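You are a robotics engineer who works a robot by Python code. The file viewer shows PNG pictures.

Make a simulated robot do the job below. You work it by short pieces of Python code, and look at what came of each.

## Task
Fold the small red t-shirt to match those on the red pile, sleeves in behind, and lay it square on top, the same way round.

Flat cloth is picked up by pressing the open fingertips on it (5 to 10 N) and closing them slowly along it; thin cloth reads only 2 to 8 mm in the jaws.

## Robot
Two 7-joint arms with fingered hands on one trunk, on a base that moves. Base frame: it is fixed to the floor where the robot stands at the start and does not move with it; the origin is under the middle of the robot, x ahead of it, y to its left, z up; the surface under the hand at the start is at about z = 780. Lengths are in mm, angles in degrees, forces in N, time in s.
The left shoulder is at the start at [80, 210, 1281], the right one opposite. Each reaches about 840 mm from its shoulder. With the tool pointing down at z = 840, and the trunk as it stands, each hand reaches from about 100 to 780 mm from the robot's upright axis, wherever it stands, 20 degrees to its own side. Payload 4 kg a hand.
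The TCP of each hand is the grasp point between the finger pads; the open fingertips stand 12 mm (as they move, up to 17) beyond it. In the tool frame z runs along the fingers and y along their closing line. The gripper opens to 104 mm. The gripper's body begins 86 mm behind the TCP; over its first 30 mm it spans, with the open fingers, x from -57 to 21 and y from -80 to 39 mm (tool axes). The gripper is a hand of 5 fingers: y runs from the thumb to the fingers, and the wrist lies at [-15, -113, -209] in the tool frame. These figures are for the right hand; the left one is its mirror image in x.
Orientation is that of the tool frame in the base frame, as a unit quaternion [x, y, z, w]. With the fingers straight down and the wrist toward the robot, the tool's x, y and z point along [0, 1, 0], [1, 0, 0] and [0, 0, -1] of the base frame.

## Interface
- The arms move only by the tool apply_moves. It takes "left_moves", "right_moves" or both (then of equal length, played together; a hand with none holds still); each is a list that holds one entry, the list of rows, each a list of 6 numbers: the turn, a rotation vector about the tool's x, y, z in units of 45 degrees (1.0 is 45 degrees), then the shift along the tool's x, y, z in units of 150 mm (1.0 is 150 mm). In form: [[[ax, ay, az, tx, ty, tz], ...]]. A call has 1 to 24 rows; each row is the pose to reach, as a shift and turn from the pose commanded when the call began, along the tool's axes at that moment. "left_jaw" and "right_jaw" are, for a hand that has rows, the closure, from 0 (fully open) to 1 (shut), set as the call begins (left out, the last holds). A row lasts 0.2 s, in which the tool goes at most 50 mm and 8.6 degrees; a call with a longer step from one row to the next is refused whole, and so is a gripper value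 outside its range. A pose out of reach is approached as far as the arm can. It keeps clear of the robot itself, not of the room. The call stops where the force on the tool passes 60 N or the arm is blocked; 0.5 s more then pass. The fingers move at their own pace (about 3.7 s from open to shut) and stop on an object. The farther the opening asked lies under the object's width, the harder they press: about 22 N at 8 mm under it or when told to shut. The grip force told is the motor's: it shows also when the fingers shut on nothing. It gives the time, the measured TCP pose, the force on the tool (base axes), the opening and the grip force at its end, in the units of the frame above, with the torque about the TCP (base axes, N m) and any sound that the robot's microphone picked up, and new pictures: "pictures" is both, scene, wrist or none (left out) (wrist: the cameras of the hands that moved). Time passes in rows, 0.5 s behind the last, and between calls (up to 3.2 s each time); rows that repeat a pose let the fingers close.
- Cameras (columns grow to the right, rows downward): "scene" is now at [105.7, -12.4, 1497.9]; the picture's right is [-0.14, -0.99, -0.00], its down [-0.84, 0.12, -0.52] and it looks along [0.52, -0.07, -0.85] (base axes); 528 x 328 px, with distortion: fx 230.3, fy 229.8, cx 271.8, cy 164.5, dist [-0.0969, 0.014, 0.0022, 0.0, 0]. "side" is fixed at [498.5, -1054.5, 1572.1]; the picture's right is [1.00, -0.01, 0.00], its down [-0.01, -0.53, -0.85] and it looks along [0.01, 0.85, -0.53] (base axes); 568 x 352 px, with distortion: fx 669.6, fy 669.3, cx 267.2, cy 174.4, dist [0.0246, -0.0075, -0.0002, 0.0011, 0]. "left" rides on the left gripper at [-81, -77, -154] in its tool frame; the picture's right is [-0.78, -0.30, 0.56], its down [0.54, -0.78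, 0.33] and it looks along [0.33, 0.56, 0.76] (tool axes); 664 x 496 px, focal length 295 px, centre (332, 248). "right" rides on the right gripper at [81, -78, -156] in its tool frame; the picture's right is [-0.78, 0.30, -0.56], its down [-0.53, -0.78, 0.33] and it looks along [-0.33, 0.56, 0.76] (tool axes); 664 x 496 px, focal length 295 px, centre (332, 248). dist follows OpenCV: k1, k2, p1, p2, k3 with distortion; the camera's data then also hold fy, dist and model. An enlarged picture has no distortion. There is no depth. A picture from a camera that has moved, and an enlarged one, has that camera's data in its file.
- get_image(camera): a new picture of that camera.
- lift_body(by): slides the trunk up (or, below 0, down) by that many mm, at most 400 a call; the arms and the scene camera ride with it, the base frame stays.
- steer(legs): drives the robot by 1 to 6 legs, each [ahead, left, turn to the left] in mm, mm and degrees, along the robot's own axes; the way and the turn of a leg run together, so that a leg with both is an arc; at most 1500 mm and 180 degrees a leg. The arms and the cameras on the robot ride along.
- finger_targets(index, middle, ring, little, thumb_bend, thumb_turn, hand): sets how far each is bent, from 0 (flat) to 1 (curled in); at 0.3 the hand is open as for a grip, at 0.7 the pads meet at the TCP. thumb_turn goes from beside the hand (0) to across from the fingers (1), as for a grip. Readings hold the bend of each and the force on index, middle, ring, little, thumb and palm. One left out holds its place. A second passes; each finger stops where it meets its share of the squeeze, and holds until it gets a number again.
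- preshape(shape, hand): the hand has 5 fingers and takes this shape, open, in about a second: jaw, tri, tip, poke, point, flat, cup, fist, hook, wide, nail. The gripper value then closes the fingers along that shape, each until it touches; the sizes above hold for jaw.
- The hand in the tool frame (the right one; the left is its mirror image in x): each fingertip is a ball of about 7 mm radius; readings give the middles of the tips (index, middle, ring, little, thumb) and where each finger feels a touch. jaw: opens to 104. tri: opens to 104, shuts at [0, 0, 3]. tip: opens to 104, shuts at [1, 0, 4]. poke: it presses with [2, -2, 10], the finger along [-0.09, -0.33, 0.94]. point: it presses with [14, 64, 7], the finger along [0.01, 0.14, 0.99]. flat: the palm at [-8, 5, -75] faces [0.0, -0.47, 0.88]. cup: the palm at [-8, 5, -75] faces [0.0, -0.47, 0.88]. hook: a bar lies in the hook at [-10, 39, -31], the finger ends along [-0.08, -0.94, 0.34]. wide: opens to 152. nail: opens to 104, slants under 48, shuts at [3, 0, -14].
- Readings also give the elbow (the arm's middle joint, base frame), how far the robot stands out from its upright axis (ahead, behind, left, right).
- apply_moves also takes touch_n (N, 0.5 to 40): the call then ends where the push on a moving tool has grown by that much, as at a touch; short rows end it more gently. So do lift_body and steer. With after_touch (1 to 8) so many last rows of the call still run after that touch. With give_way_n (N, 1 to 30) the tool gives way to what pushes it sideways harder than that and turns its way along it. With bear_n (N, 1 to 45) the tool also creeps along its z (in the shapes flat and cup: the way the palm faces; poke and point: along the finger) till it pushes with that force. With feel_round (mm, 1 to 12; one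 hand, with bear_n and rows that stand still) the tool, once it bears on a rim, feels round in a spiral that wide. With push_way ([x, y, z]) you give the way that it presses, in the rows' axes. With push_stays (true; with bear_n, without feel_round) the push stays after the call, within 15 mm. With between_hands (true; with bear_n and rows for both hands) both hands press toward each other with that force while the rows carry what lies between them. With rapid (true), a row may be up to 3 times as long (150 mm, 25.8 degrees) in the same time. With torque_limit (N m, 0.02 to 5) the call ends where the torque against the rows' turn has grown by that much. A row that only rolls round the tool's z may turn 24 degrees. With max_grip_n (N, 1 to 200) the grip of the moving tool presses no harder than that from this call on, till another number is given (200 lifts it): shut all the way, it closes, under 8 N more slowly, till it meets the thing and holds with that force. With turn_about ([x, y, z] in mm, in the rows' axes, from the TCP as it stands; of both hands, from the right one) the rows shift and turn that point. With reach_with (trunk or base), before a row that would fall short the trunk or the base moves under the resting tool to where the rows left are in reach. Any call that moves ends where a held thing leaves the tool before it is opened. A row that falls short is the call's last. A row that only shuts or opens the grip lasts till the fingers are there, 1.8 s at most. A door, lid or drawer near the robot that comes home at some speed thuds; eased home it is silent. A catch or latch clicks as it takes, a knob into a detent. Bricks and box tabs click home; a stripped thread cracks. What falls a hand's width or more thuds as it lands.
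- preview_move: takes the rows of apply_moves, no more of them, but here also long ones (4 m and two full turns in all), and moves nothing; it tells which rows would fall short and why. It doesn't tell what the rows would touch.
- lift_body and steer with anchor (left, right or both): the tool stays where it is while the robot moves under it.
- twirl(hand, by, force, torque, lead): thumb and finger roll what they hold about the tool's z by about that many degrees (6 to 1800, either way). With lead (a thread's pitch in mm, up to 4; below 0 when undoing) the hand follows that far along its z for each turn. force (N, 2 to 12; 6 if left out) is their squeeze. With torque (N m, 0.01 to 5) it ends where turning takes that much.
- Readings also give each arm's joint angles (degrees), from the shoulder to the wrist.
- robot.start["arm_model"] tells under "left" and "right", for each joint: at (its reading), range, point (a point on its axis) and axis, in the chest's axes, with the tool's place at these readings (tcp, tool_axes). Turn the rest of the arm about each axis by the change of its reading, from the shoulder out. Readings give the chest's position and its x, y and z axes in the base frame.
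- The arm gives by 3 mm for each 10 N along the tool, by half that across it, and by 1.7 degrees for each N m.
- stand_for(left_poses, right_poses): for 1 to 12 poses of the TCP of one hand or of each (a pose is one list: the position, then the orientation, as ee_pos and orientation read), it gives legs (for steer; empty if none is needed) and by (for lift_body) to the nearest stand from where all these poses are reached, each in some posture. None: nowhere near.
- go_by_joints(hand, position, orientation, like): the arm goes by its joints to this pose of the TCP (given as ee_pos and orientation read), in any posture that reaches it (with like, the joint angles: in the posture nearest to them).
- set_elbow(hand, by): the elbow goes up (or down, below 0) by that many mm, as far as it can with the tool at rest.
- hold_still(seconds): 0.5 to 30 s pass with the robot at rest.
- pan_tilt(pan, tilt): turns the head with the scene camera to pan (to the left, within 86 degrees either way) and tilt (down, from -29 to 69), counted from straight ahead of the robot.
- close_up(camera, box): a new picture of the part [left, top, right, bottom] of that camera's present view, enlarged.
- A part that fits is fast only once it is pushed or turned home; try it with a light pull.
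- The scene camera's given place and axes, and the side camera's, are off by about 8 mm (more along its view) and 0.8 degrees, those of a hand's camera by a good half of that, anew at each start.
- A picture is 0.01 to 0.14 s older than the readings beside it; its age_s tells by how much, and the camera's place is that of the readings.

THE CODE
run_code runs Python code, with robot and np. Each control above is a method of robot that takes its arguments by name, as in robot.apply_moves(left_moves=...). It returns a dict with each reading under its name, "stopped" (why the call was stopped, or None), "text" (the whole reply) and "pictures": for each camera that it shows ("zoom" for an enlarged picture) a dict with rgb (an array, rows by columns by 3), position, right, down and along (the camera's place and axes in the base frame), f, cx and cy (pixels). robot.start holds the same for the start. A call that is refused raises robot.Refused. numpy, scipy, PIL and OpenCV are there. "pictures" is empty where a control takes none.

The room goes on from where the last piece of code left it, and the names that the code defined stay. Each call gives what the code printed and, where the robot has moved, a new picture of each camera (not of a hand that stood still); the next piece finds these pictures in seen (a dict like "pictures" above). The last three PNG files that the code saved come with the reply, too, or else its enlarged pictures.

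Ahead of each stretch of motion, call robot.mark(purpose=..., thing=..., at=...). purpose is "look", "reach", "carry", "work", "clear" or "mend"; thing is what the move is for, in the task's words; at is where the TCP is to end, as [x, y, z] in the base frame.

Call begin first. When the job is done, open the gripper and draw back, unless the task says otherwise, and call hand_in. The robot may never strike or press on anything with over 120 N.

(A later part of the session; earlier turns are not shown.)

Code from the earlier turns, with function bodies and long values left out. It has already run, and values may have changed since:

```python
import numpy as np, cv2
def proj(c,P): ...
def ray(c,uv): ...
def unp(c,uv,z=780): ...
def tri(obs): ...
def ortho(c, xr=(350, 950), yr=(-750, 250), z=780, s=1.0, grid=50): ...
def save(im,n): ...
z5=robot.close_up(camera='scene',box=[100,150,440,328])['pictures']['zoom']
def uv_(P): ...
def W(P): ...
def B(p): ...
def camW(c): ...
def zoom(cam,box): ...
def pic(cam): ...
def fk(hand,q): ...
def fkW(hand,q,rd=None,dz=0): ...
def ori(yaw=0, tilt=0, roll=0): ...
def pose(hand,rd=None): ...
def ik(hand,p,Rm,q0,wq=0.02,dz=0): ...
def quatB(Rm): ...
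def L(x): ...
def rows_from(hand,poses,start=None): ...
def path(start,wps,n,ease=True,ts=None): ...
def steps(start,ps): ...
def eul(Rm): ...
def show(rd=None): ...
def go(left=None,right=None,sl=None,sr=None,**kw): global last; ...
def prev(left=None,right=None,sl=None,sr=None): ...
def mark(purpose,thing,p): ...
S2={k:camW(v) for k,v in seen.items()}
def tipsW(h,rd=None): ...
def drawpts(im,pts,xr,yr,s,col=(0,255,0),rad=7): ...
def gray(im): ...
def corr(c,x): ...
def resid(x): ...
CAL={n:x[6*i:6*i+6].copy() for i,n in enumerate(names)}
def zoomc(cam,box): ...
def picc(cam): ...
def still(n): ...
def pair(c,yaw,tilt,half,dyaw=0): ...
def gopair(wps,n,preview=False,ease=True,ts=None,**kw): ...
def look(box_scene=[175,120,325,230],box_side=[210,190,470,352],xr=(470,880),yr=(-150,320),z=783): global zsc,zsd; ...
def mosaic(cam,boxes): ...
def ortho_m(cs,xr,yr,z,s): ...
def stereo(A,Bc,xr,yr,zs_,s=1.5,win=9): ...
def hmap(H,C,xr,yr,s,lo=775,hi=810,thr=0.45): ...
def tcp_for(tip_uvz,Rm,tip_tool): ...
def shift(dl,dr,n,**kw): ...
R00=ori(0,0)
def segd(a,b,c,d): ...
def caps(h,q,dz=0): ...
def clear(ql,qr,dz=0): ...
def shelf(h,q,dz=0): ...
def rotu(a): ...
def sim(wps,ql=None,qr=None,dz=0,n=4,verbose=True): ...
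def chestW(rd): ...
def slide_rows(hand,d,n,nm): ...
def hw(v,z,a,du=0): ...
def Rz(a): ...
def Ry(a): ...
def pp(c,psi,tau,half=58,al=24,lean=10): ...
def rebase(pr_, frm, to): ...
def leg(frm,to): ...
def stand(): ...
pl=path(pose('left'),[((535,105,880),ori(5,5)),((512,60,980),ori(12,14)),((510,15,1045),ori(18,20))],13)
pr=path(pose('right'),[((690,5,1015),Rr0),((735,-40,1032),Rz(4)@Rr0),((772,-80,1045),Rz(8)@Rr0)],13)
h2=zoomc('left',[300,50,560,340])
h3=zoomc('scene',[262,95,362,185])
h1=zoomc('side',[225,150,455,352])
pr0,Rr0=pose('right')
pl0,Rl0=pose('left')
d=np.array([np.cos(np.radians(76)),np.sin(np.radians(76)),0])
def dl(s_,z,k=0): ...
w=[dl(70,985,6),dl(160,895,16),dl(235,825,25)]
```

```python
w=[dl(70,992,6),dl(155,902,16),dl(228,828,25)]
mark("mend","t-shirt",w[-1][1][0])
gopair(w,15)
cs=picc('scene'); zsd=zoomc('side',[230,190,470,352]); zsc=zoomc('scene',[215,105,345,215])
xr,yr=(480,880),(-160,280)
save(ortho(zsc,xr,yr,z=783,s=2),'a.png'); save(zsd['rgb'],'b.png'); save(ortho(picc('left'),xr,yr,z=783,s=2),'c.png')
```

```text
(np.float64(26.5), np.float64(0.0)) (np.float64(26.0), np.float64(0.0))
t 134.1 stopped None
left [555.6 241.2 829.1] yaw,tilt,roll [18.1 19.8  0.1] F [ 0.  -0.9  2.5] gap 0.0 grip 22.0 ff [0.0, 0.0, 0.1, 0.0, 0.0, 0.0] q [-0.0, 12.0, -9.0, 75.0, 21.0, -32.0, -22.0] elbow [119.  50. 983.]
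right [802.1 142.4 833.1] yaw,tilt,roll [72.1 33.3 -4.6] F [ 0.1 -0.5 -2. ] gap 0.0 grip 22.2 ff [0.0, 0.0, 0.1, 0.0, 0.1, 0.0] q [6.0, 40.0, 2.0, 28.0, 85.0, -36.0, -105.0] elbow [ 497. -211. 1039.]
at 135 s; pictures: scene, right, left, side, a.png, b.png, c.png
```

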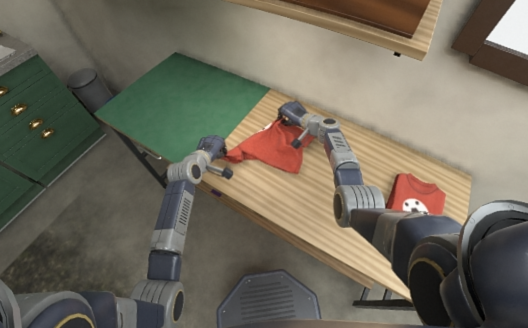

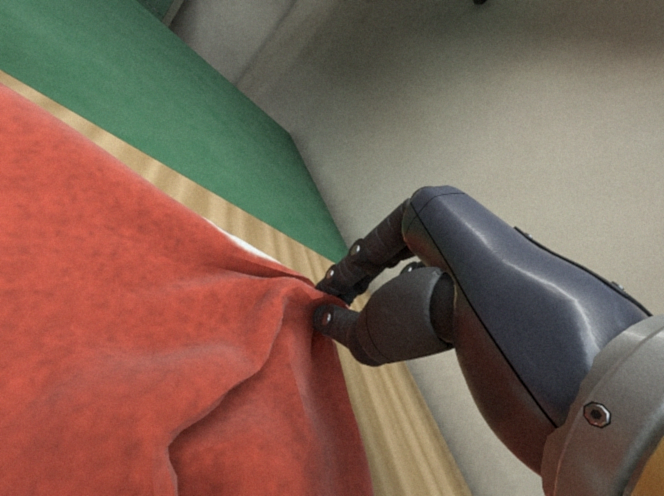

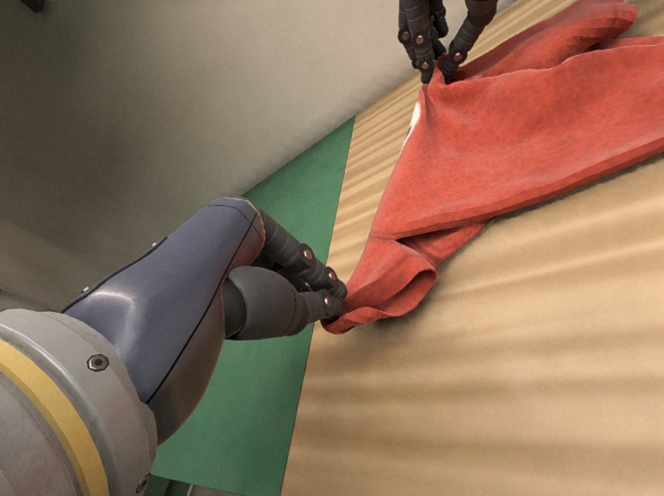

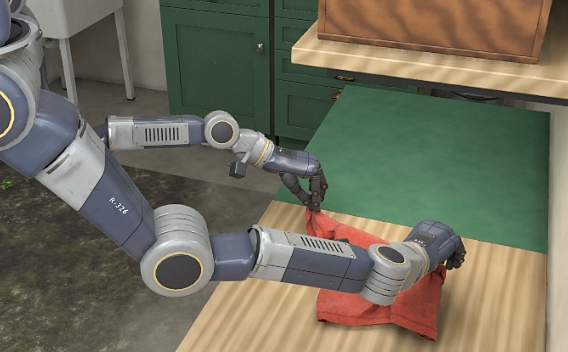

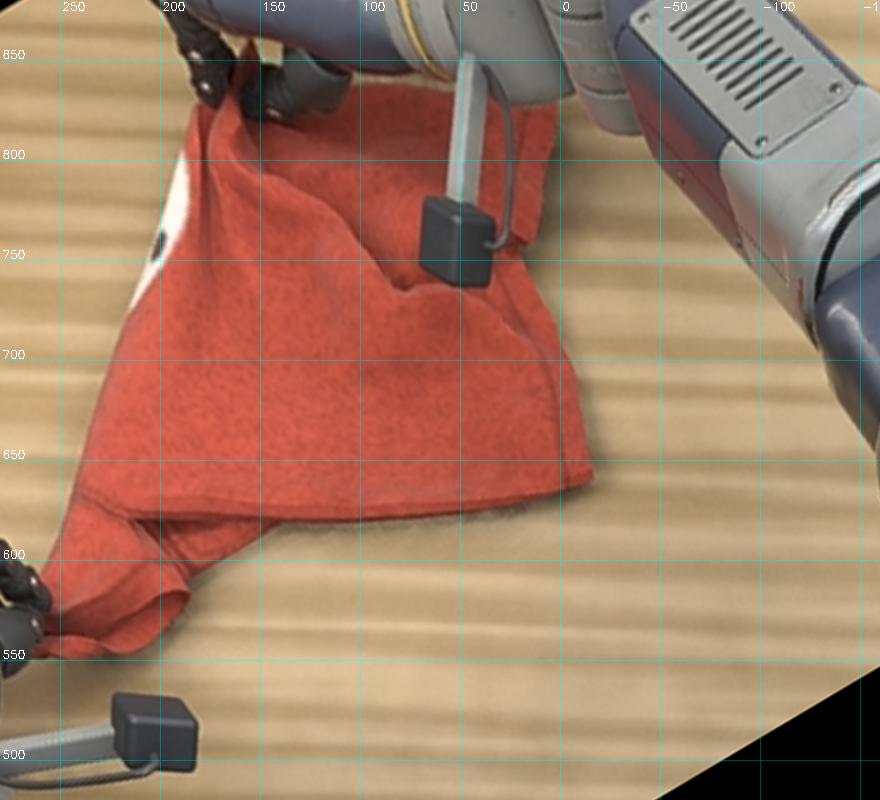

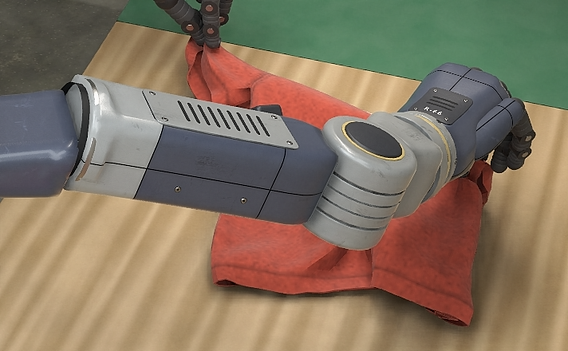

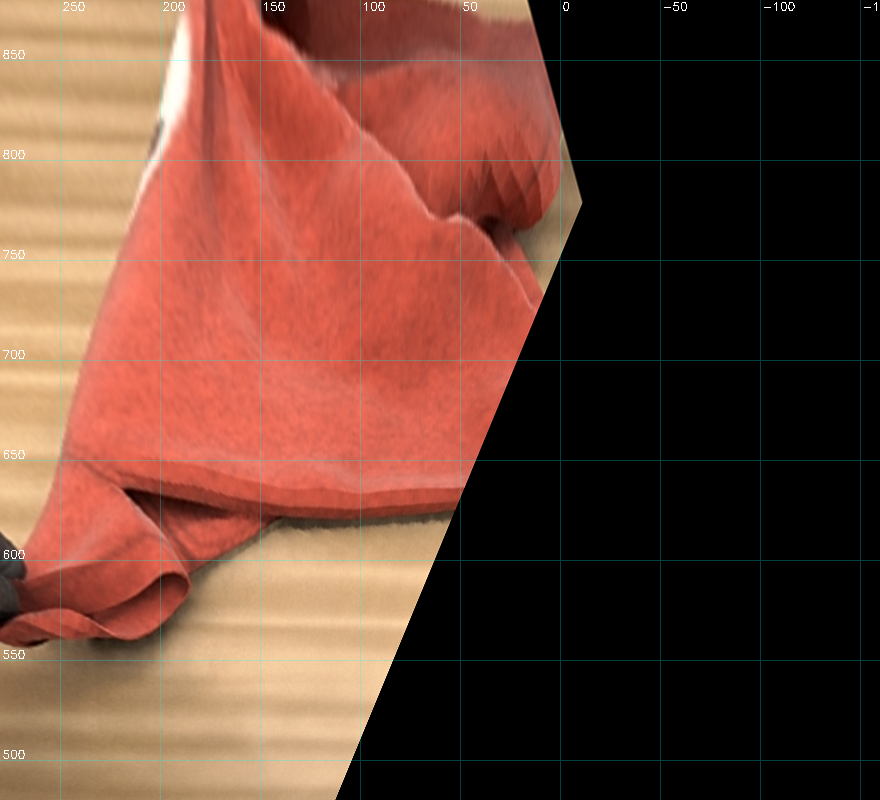

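```python
pr0,Rr0=pose('right')
pr=path(pose('right'),[(pr0+[0,2,2],Rr0),(pr0+[-8,0,40],ori(62,24,-3)),((710,65,885),ori(30,9)),((643,14,835),R00)],19,ease=False,ts=[4/19,8/19,13/19,1])
print(steps(pose('right'),pr)); prev(right=pr)
mark("mend","hem corner of the t-shirt",(643,14,835))
go(right=pr,right_jaw=0.66)
xr,yr=(560,760),(-60,160)
save(drawpts(ortho(picc('right'),xr,yr,z=784,s=3,grid=25),tipsW('right'),xr,yr,3),'a.png')
```

```text
(np.float64(29.0), np.float64(8.1))
every row is in reach
right fingertips at the last pose, as now bent (base frame): [[612.0, -215.0, 830.0], [606.0, -227.0, 829.0], [595.0, -245.0, 834.0], [592.0, -258.0, 847.0], [595.0, -214.0, 832.0]]
t 143.7 stopped None
left [555.5 241.5 829.1] yaw,tilt,roll [18.  19.9  0. ] F [-0.5 -1.3  2.5] gap 0.0 grip 22.0 ff [0.0, 0.0, 0.1, 0.0, 0.1, 0.1] q [-0.0, 13.0, -9.0, 75.0, 21.0, -32.0, -22.0] elbow [119.  51. 983.]
right [643.3  13.3 835.3] yaw,tilt,roll [ 0.2  0.3 -0.2] F [ 1.1 -3.1 -0.5] gap 36.0 grip 0.0 ff [0.0, 0.0, 0.0, 0.1, 0.1, 0.0] q [-21.0, 15.0, 0.0, 82.0, -32.0, -78.0, 60.0] elbow [ 377. -257.  986.]
at 144 s; pictures: scene, right, side, a.png
```

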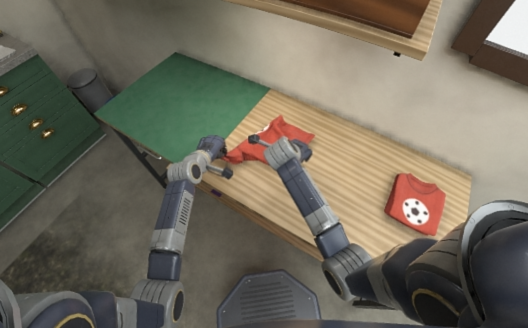

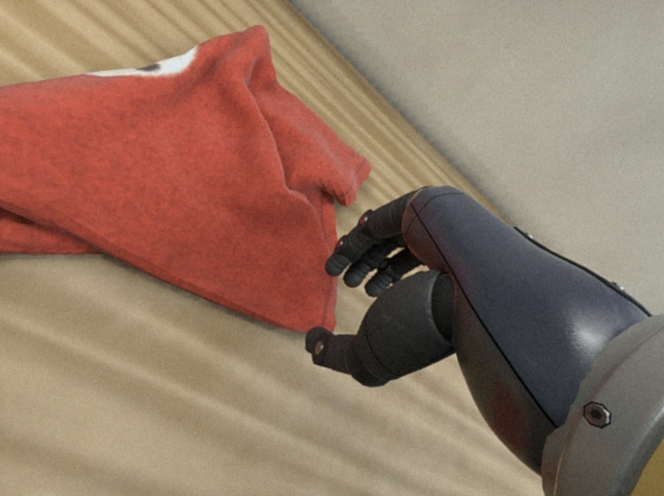

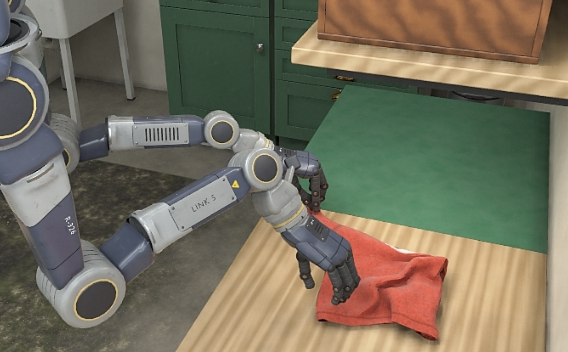

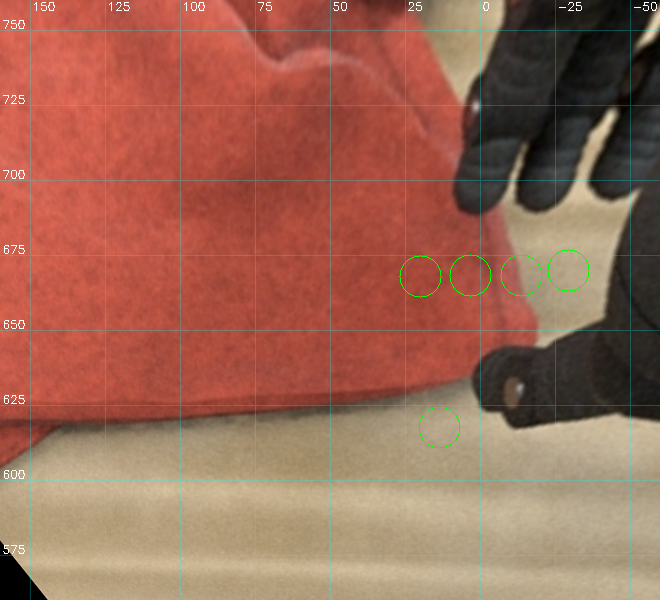

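```python
Rq=ori(5,0)
mark("mend","hem corner of the t-shirt",(646,9,794))
go(right=path(pose('right'),[((646,9,795),Rq)],4))
last=robot.apply_moves(right_moves=still(4),bear_n=8); show()
last=robot.apply_moves(right_moves=still(10),bear_n=8,right_jaw=1); show()
print(last['right_fingertips'])
zoom('right',[240,230,420,365])
```

```text
t 145.3 stopped None
left [555.5 241.4 829.1] yaw,tilt,roll [17.9 19.8 -0. ] F [-0.5 -1.2  2.3] gap 0.0 grip 22.5 ff [0.0, 0.1, 0.0, 0.1, 0.0, 0.0] q [-0.0, 13.0, -9.0, 75.0, 21.0, -32.0, -22.0] elbow [119.  51. 983.]
right [645.6   9.2 794.6] yaw,tilt,roll [ 5.  -0.3 -0. ] F [-0.2 -3.1  0.6] gap 36.0 grip 0.1 ff [0.0, 0.0, 0.1, 0.0, 0.0, 0.0] q [-19.0, 13.0, 1.0, 78.0, -31.0, -69.0, 58.0] elbow [ 371. -269.  983.]
t 146.5 stopped None
left [555.1 241.2 829.2] yaw,tilt,roll [18.  19.9  0. ] F [-0.1 -1.   2.4] gap 0.0 grip 21.5 ff [0.0, 0.0, 0.0, 0.0, 0.1, 0.0] q [-0.0, 13.0, -9.0, 74.0, 21.0, -32.0, -22.0] elbow [119.  51. 984.]
right [646.1   9.7 792.8] yaw,tilt,roll [4.9 0.2 0. ] F [ 0.8 -3.8  8.6] gap 35.8 grip 0.0 ff [0.0, 0.0, 0.0, 0.0, 0.0, 0.1] q [-19.0, 13.0, 1.0, 77.0, -31.0, -68.0, 59.0] elbow [ 371. -269.  983.]
t 150.6 stopped None
left [555.  241.3 829.5] yaw,tilt,roll [18.  19.9  0. ] F [ 0.2 -1.1  2.5] gap 0.0 grip 22.0 ff [0.0, 0.0, 0.0, 0.0, 0.0, 0.1] q [-0.0, 13.0, -9.0, 74.0, 21.0, -32.0, -22.0] elbow [119.  51. 984.]
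right [646.2  10.9 792.9] yaw,tilt,roll [ 5.  -0.   0.2] F [ 0.5 -3.6  9.3] gap 0.0 grip 22.2 ff [0.1, 0.1, 0.1, 0.1, 2.7, 0.0] q [-19.0, 13.0, 1.0, 77.0, -31.0, -68.0, 59.0] elbow [ 372. -269.  984.]
[[4.8, 3.5, 4.3], [-10.3, 3.3, 2.7], [-28.2, -0.1, -0.4], [-43.2, 2.5, -12.4], [0.6, -8.4, 4.0]]
at 151 s; pictures: scene, right, side, 207_zoom.png
```

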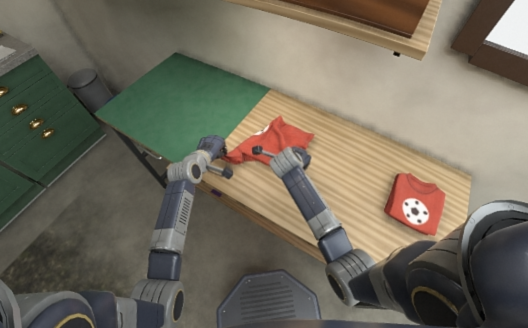

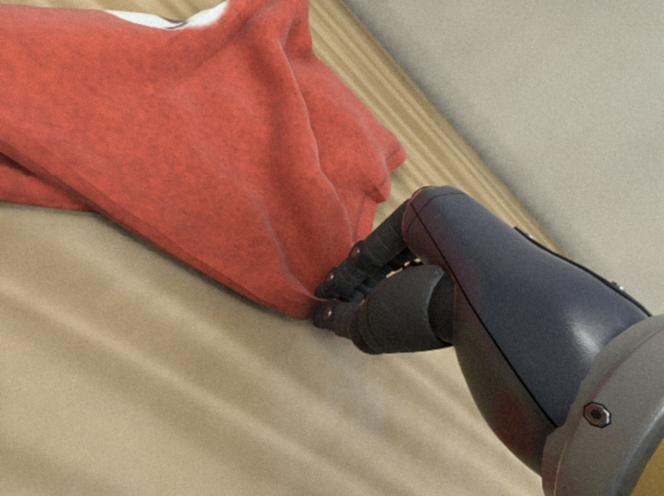

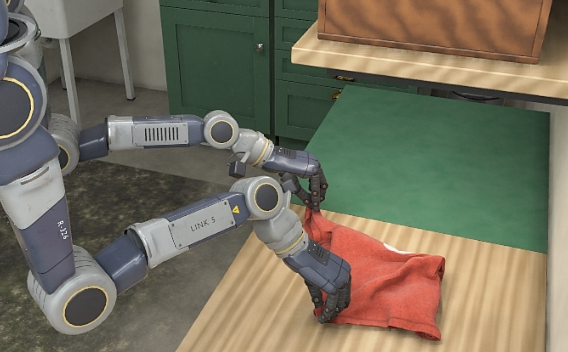

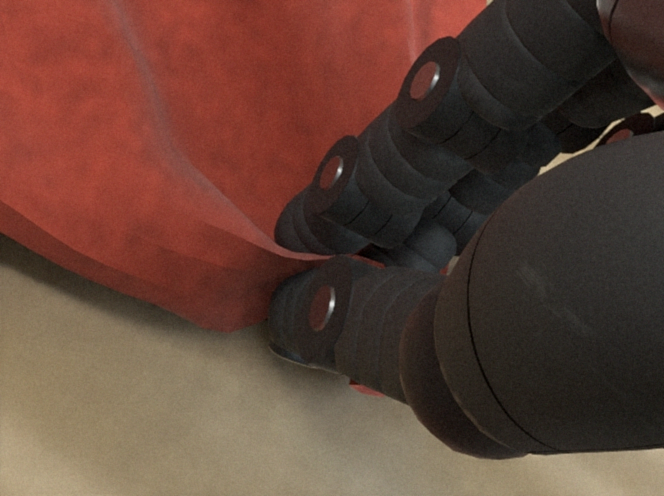

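```python
c1=corr(S2['scene'],CAL['scene']); c0=corr(camW(z5),CAL['scene'])
im=cv2.resize(S2['scene']['rgb'][205:275,220:420],None,fx=5,fy=5,interpolation=cv2.INTER_CUBIC); save(im,'a.png')
cnow=zoomc('scene',[150,150,400,328]); save(cnow['rgb'],'b.png')
for z in (200,300,400,500,600): print(z,np.round(unp(c0,(433,156),z)),np.round(unp(c0,(300,128),z)))
def side(c,psi,tau,zl,half=123,dz=70,dy=8):
    a=Rz(psi)@np.array([0,1.,0]); c=np.array([c[0],c[1],0.])
    return (c+a*half+[0,0,zl],Rz(psi)@ori(-dy,tau)),(c-a*half+[0,0,zl-dz],Rz(psi)@ori(dy,tau))
w=[side((585,122),22,14,930,dz=45),side((565,110),30,20,1040,dz=62),side((535,100),38.7,25,1120)]
_=sim(w,n=3); _=gopair(w,14,preview=True)
```

```text
200 [ 546. -552.  200.] [538. -20. 200.]
300 [ 512. -508.  300.] [505. -17. 300.]
400 [ 478. -464.  400.] [472. -14. 400.]
500 [ 444. -420.  500.] [439. -10. 500.]
600 [ 411. -375.  600.] [406.  -7. 600.]
L [  1  19  -9  91  18 -60 -18] 0 R [-17   0   1 101 -24 -56  30] 0 clear (40, 'cam', 'cam') shelf 263 228
L [ -2  18  -8 113   8 -73  -4] 0 R [-15   1   3 116 -13 -62  14] 0 clear (71, 'cam', 'cam') shelf 194 168
L [ -5  21 -10 129  -4 -88   7] 0 R [-13   5   4 126  -1 -69   1] 0 clear (80, 'cam', 'cam') shelf 184 124
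(np.float64(28.1), np.float64(3.1)) (np.float64(28.4), np.float64(4.9))
every row is in reach
left fingertips at the last pose, as now bent (base frame): [[506.0, 13.0, 1117.0], [502.0, 33.0, 1116.0], [493.0, 46.0, 1119.0], [487.0, 60.0, 1131.0], [499.0, 21.0, 1117.0]]
right fingertips at the last pose, as now bent (base frame): [[574.0, -211.0, 1043.0], [581.0, -226.0, 1044.0], [584.0, -243.0, 1045.0], [588.0, -258.0, 1057.0], [566.0, -220.0, 1038.0]]
at 151 s; pictures: scene, side, a.png, b.png
```

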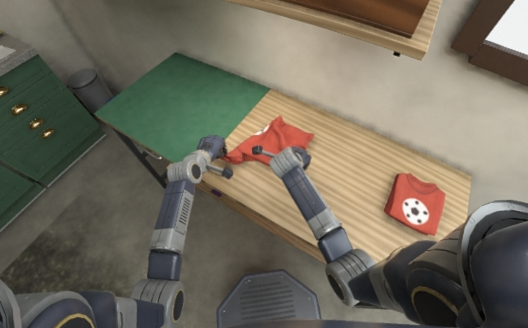

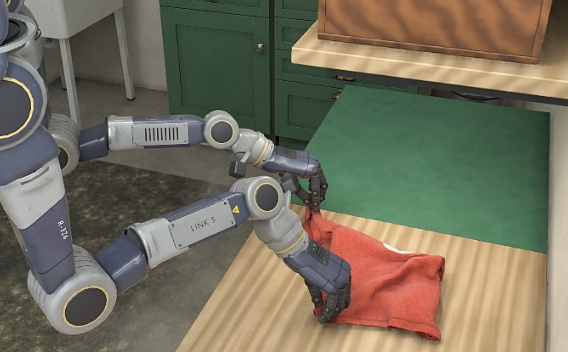

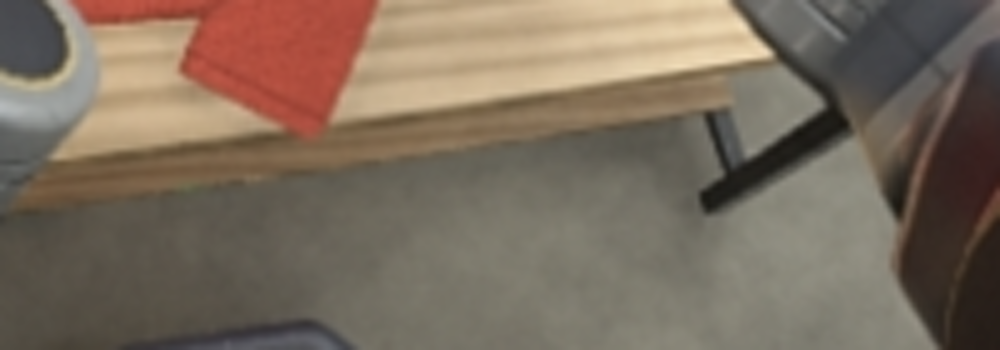

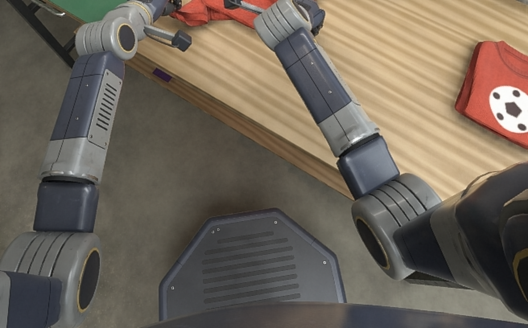

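```python
print('lower shelf corner',tri([(c0,(433,156)),(c1,(366.2,225.4))]))
mark("mend","t-shirt",w[-1][1][0])
gopair(w,14)
```

```text
lower shelf corner (array([ 564.90023074, -576.59946538,  142.15909092]), [array([-0.1,  0. ]), array([ 0.1, -0. ])])
(np.float64(28.1), np.float64(3.1)) (np.float64(28.4), np.float64(4.9))
t 154.7 stopped None
left [ 459.   195.9 1119.6] yaw,tilt,roll [30.5 24.8  0.1] F [ 0.7 -0.1  2. ] gap 0.0 grip 22.1 ff [0.0, 0.0, 0.0, 0.0, 0.0, 0.1] q [-5.0, 21.0, -10.0, 129.0, -4.0, -89.0, 6.0] elbow [158.  72. 994.]
right [ 612.3    2.1 1044.9] yaw,tilt,roll [46.5 24.8  0.1] F [ 0.4 -1.4 -1.9] gap 0.0 grip 21.9 ff [0.0, 0.0, 0.0, 0.0, 0.1, 0.1] q [-13.0, 4.0, 3.0, 126.0, -2.0, -68.0, 1.0] elbow [ 345. -309.  980.]
at 155 s; pictures: scene, right, left, side
```

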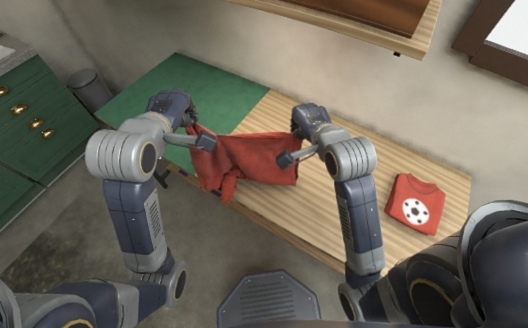

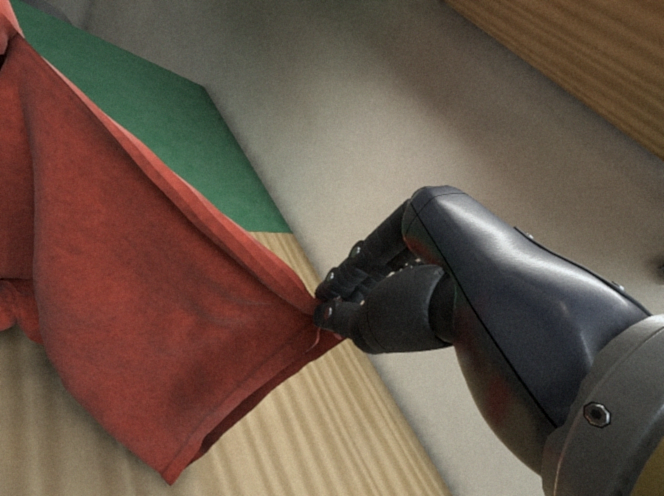

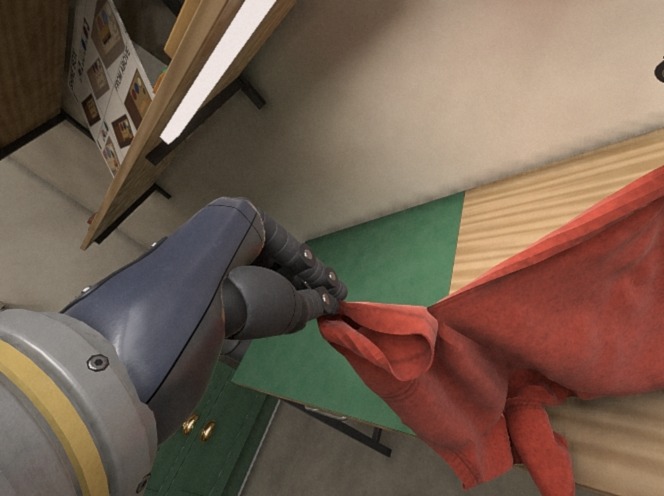

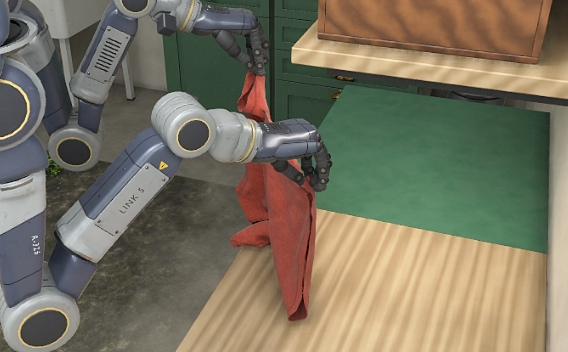

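```python
mark("mend","t-shirt",(420,-80,1045))
lg=leg(stand(),(-45,45,0)); print(lg)
last=robot.steer(legs=[lg]); show(); print(np.round(stand(),1))
```

```text
[-105.6, 297.3, -38.7]
t 157.6 stopped None
left [ 437.5  168.1 1119.6] yaw,tilt,roll [-6.9 25.2  0. ] F [ 0.7 -2.   2.8] gap 0.0 grip 22.4 ff [0.0, 0.0, 0.1, 0.0, 0.0, 0.0] q [-5.0, 21.0, -10.0, 129.0, -4.0, -88.0, 6.0] elbow [121. 252. 993.]
right [ 441.1  -79.3 1045.4] yaw,tilt,roll [ 9.1 24.8  0.1] F [ 1.  -2.4 -1.9] gap 0.0 grip 22.2 ff [0.0, 0.0, 0.0, 0.0, 0.1, 0.0] q [-13.0, 4.0, 3.0, 126.0, -2.0, -68.0, 1.0] elbow [  40. -165.  980.]
[-41.   43.3   1.3]
at 158 s; pictures: scene, right, left, side
```

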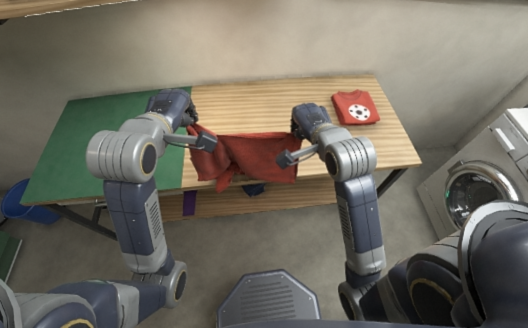

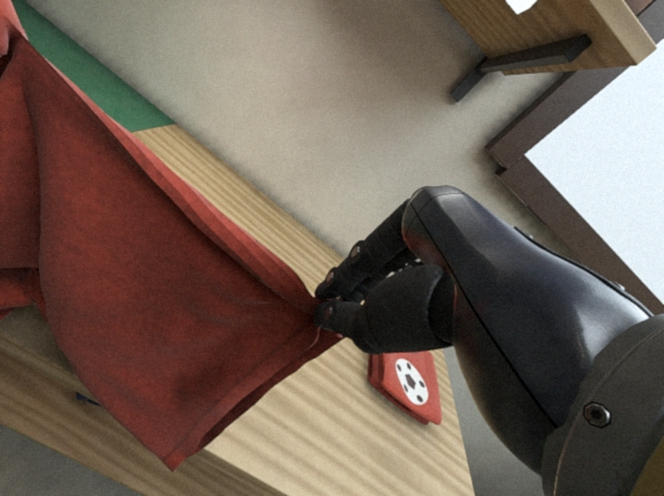

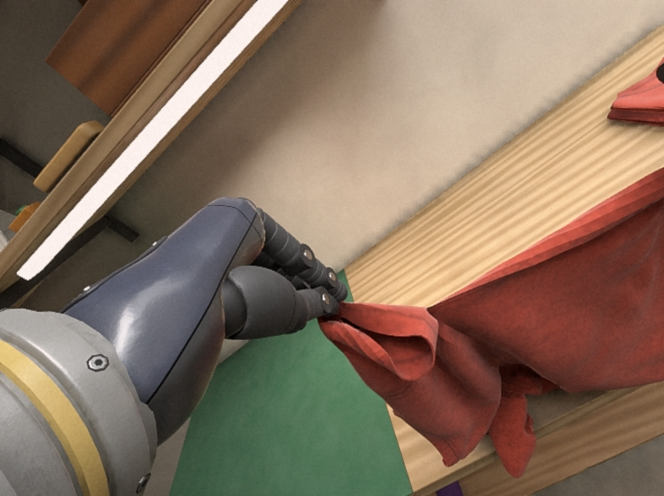

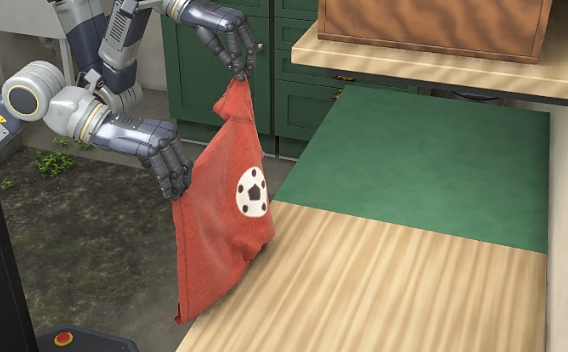

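```python
h2=zoomc('left',[380,310,620,490]); h3=zoomc('scene',[180,115,310,205]); h1=zoomc('side',[150,150,350,340])
```

```text
at 159 s; pictures: 216_zoom.png, 217_zoom.png, 218_zoom.png
```

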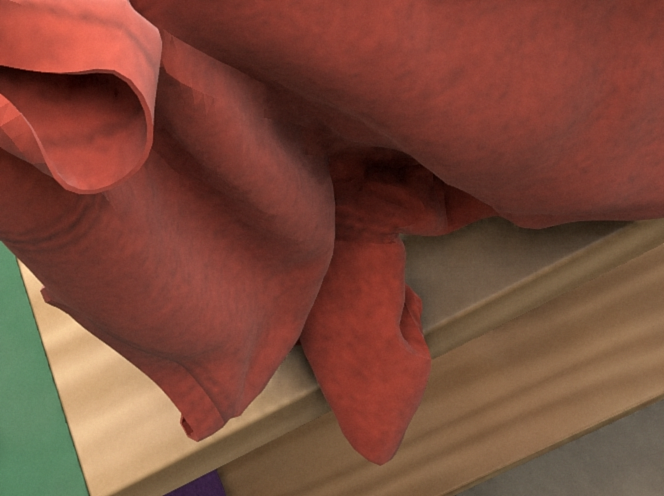

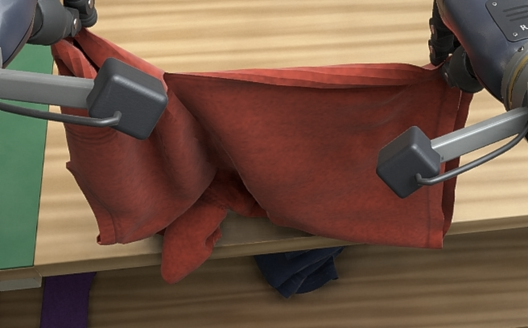

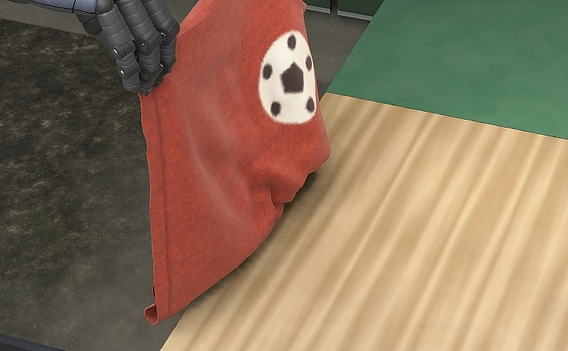

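```python
w=[side((385,45),0,10,1100,half=129,dz=72,dy=14)]
_=sim(w,n=3); _=gopair(w,7,preview=True)
mark("mend","t-shirt",w[-1][1][0])
gopair(w,7)
h2=zoomc('left',[330,250,664,496]); h3=zoomc('scene',[170,120,320,230]); h1=zoomc('side',[90,110,350,352])
```

```text
L [  -3   27   -8  131    7 -110    1] 0 R [-11   7   4 130   4 -90  -5] 0 clear (96, 'cam', 'cam') shelf 231 271
(np.float64(10.0), np.float64(3.0)) (np.float64(10.5), np.float64(2.8))
every row is in reach
left fingertips at the last pose, as now bent (base frame): [[421.0, 15.0, 1096.0], [434.0, 32.0, 1095.0], [437.0, 47.0, 1100.0], [445.0, 59.0, 1112.0], [424.0, 24.0, 1097.0]]
right fingertips at the last pose, as now bent (base frame): [[333.0, -213.0, 1024.0], [330.0, -229.0, 1025.0], [325.0, -246.0, 1028.0], [323.0, -260.0, 1040.0], [322.0, -217.0, 1022.0]]
(np.float64(10.0), np.float64(3.0)) (np.float64(10.5), np.float64(2.8))
t 160.8 stopped None
left [ 385.2  173.7 1099.6] yaw,tilt,roll [-14.    9.8  -0.1] F [ 1.4 -1.8  1.9] gap 0.0 grip 21.6 ff [0.0, 0.1, 0.0, 0.0, 0.0, 0.0] q [-3.0, 26.0, -7.0, 131.0, 7.0, -110.0, 1.0] elbow [ 149.  253. 1003.]
right [ 385.3  -84.6 1027.7] yaw,tilt,roll [13.8 10.2 -0.1] F [ 0.  -0.9 -0.1] gap 0.0 grip 21.9 ff [0.1, 0.0, 0.0, 0.0, 0.1, 0.0] q [-11.0, 6.0, 4.0, 131.0, 4.0, -90.0, -4.0] elbow [  55. -161.  980.]
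at 162 s; pictures: scene, right, left, side, 221_zoom.png, 222_zoom.png, 223_zoom.png
```

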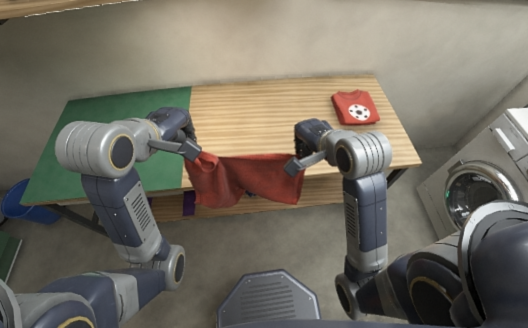

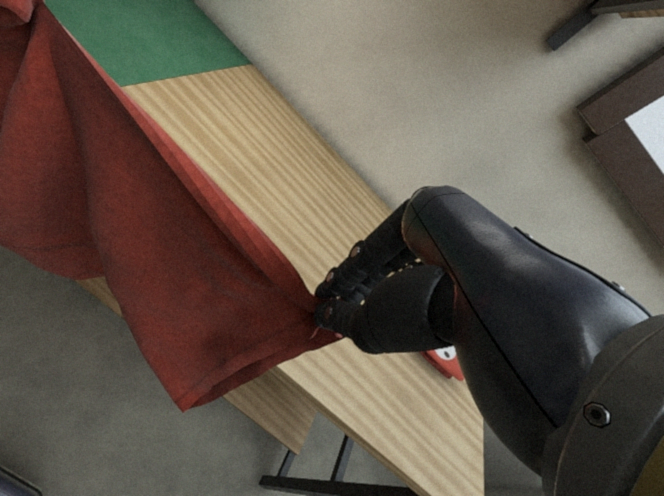

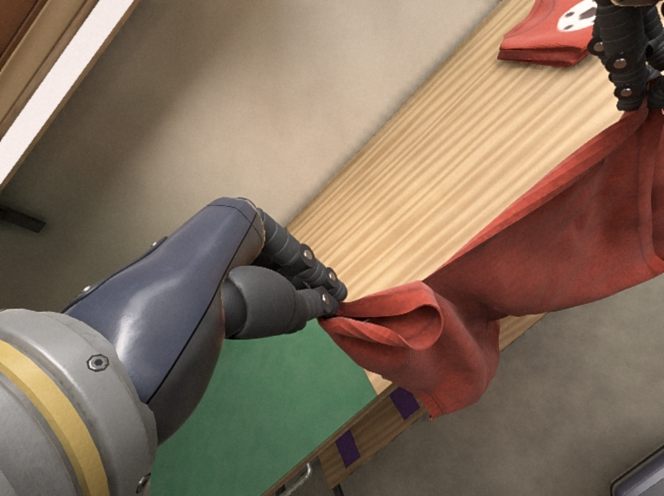

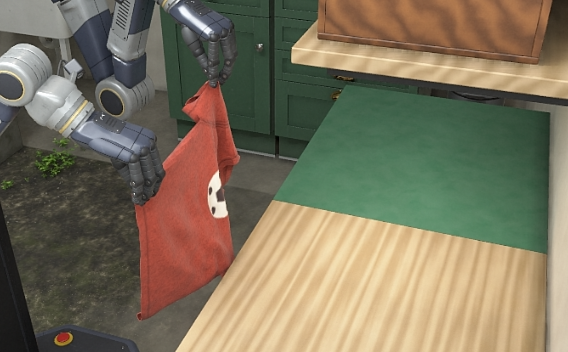

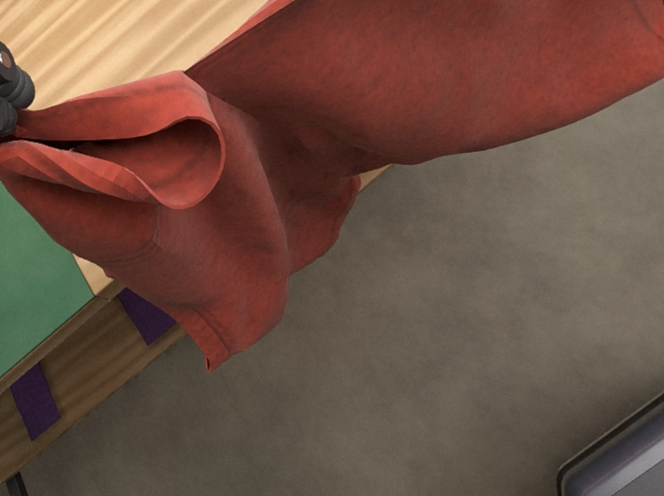

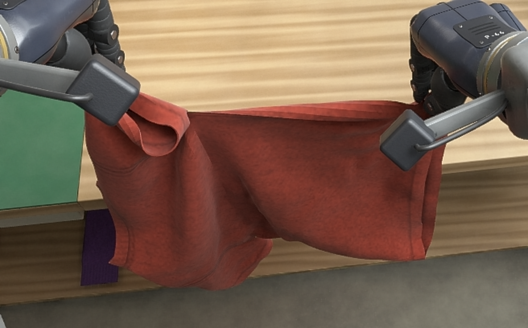

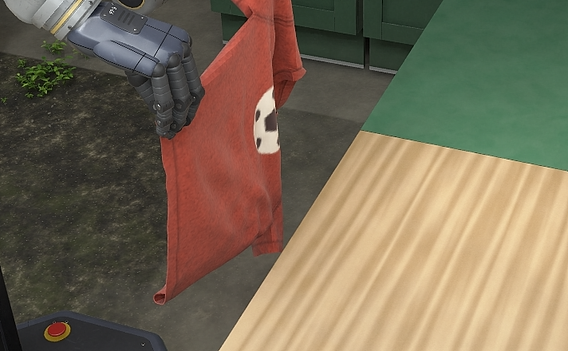

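```python
w=[side((415,45),0,10,985,half=133,dz=18,dy=12)]
mark("mend","t-shirt",w[-1][1][0])
gopair(w,7)
h3=zoomc('scene',[170,120,320,230]); h1=zoomc('side',[90,110,350,352])
```

```text
(np.float64(21.1), np.float64(0.4)) (np.float64(12.0), np.float64(0.3))
t 163.6 stopped None
left [414.7 177.3 984.9] yaw,tilt,roll [-12.   10.    0.2] F [-0.5  1.3  2.1] gap 0.0 grip 21.3 ff [0.0, 0.1, 0.1, 0.0, 0.0, 0.0] q [-2.0, 6.0, -8.0, 120.0, 3.0, -79.0, -3.0] elbow [ 43. 257. 980.]
right [414.9 -88.  967. ] yaw,tilt,roll [12.5  9.8  0.1] F [-1.5 -1.1 -1. ] gap 0.0 grip 21.8 ff [0.1, 0.1, 0.0, 0.0, 0.0, 0.0] q [-11.0, 2.0, 4.0, 120.0, 4.0, -75.0, -4.0] elbow [  30. -166.  980.]
at 164 s; pictures: scene, right, left, side, 226_zoom.png, 227_zoom.png
```

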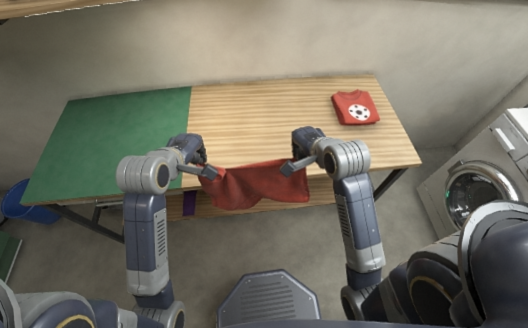

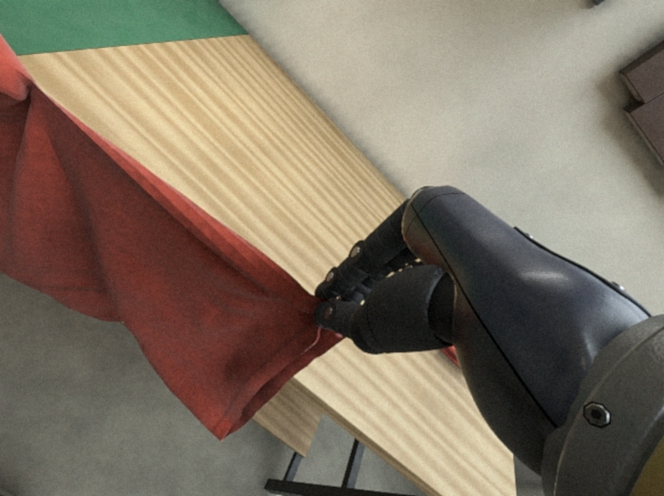

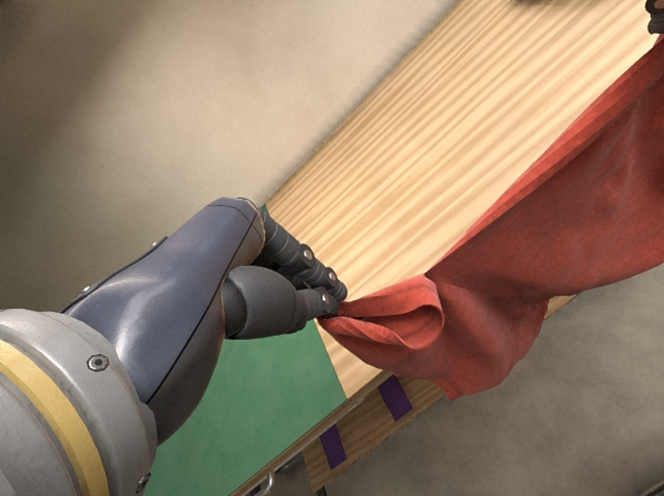

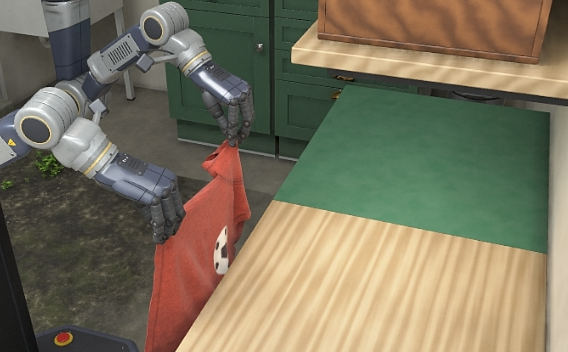

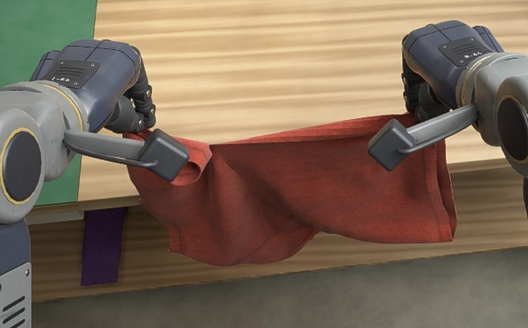

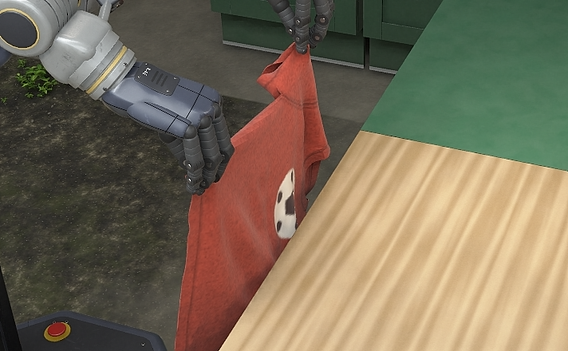

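```python
mark("mend","t-shirt",(655,-88,967))
lg=leg(stand(),(200,45,0)); print(lg)
last=robot.steer(legs=[lg]); show(); print(np.round(stand(),1))
h3=zoomc('scene',[170,120,340,270])
```

```text
[241.0, -1.0, -1.3000000000000007]
t 166.7 stopped None
left [659.3 173.2 985.3] yaw,tilt,roll [-12.8  10.    0.2] F [ 0.  -0.3  1.3] gap 0.0 grip 21.9 ff [0.0, 0.0, 0.0, 0.0, 0.1, 0.1] q [-2.0, 6.0, -8.0, 120.0, 3.0, -79.0, -3.0] elbow [289. 259. 980.]
right [655.7 -92.4 967.2] yaw,tilt,roll [11.6  9.8  0.1] F [-1.  -1.1 -0.1] gap 0.0 grip 21.9 ff [0.1, 0.0, 0.0, 0.1, 0.0, 0.0] q [-11.0, 2.0, 4.0, 120.0, 4.0, -75.0, -4.0] elbow [ 269. -166.  980.]
[1.989e+02 4.420e+01 1.000e-01]
at 167 s; pictures: scene, right, left, side, 230_zoom.png
```

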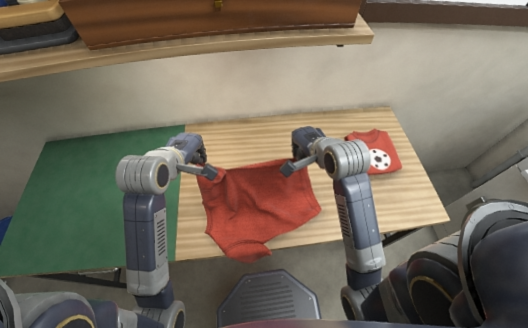

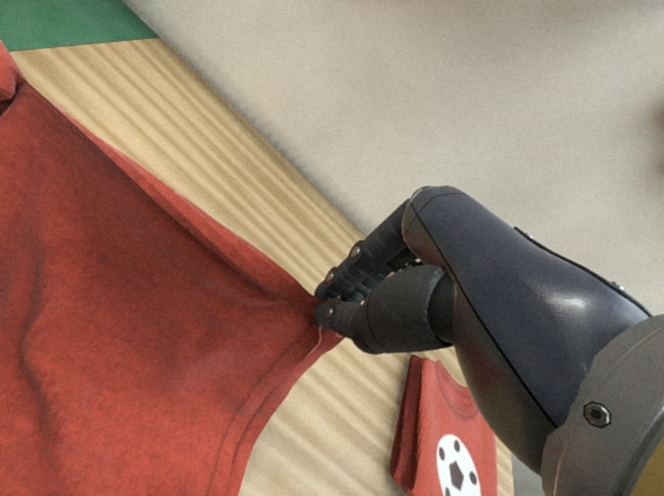

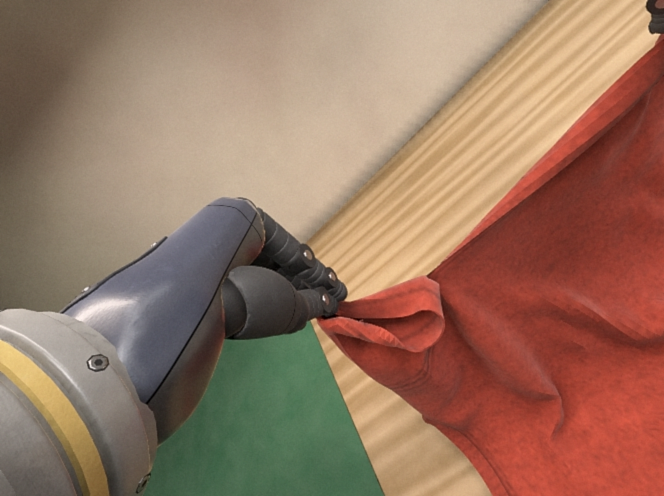

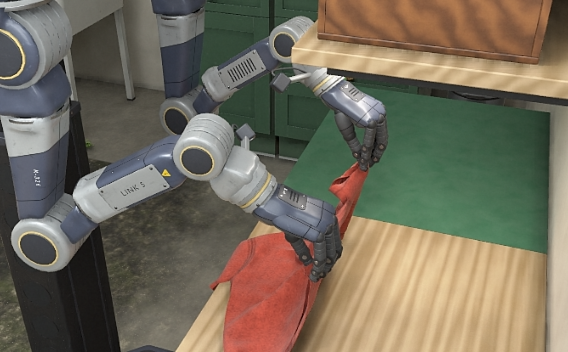

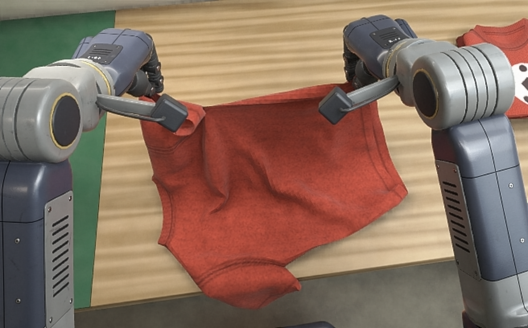

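```python
def sd(ul,zl,ur,zr,vc=43,tau=5,L_=266):
    dv=np.sqrt(L_**2-(ul-ur)**2-(zl-zr)**2)
    return ((ul,vc+dv/2,zl),ori(-8,tau)),((ur,vc-dv/2,zr),ori(6,tau))
w=[sd(745,930,705,910,tau=8),sd(820,868,752,850,tau=4),sd(878,818,800,808,tau=0)]
mark("mend","t-shirt",w[-1][1][0])
gopair(w,14)
look(box_scene=[175,110,345,265],box_side=[190,170,500,352],xr=(420,940),yr=(-180,330))
```

```text
(np.float64(24.6), np.float64(1.2)) (np.float64(19.3), np.float64(1.4))
t 170.5 stopped None
left [878.  169.5 818.2] yaw,tilt,roll [-8.1 -0.1 -0.1] F [-0.8 -0.1  2. ] gap 0.0 grip 21.9 ff [0.1, 0.0, 0.0, 0.1, 0.0, 0.0] q [-4.0, 43.0, -7.0, 40.0, 4.0, -46.0, 0.0] elbow [ 468.  245. 1047.]
right [800.  -84.6 807.9] yaw,tilt,roll [ 5.9 -0.1  0.1] F [-1.9 -0.8  0.4] gap 0.0 grip 22.2 ff [0.1, 0.1, 0.0, 0.0, 0.1, 0.0] q [-10.0, 25.0, 4.0, 65.0, -2.0, -53.0, 1.0] elbow [ 388. -145. 1000.]
at 171 s; pictures: scene, right, left, side, a.png, b.png, c.png
```

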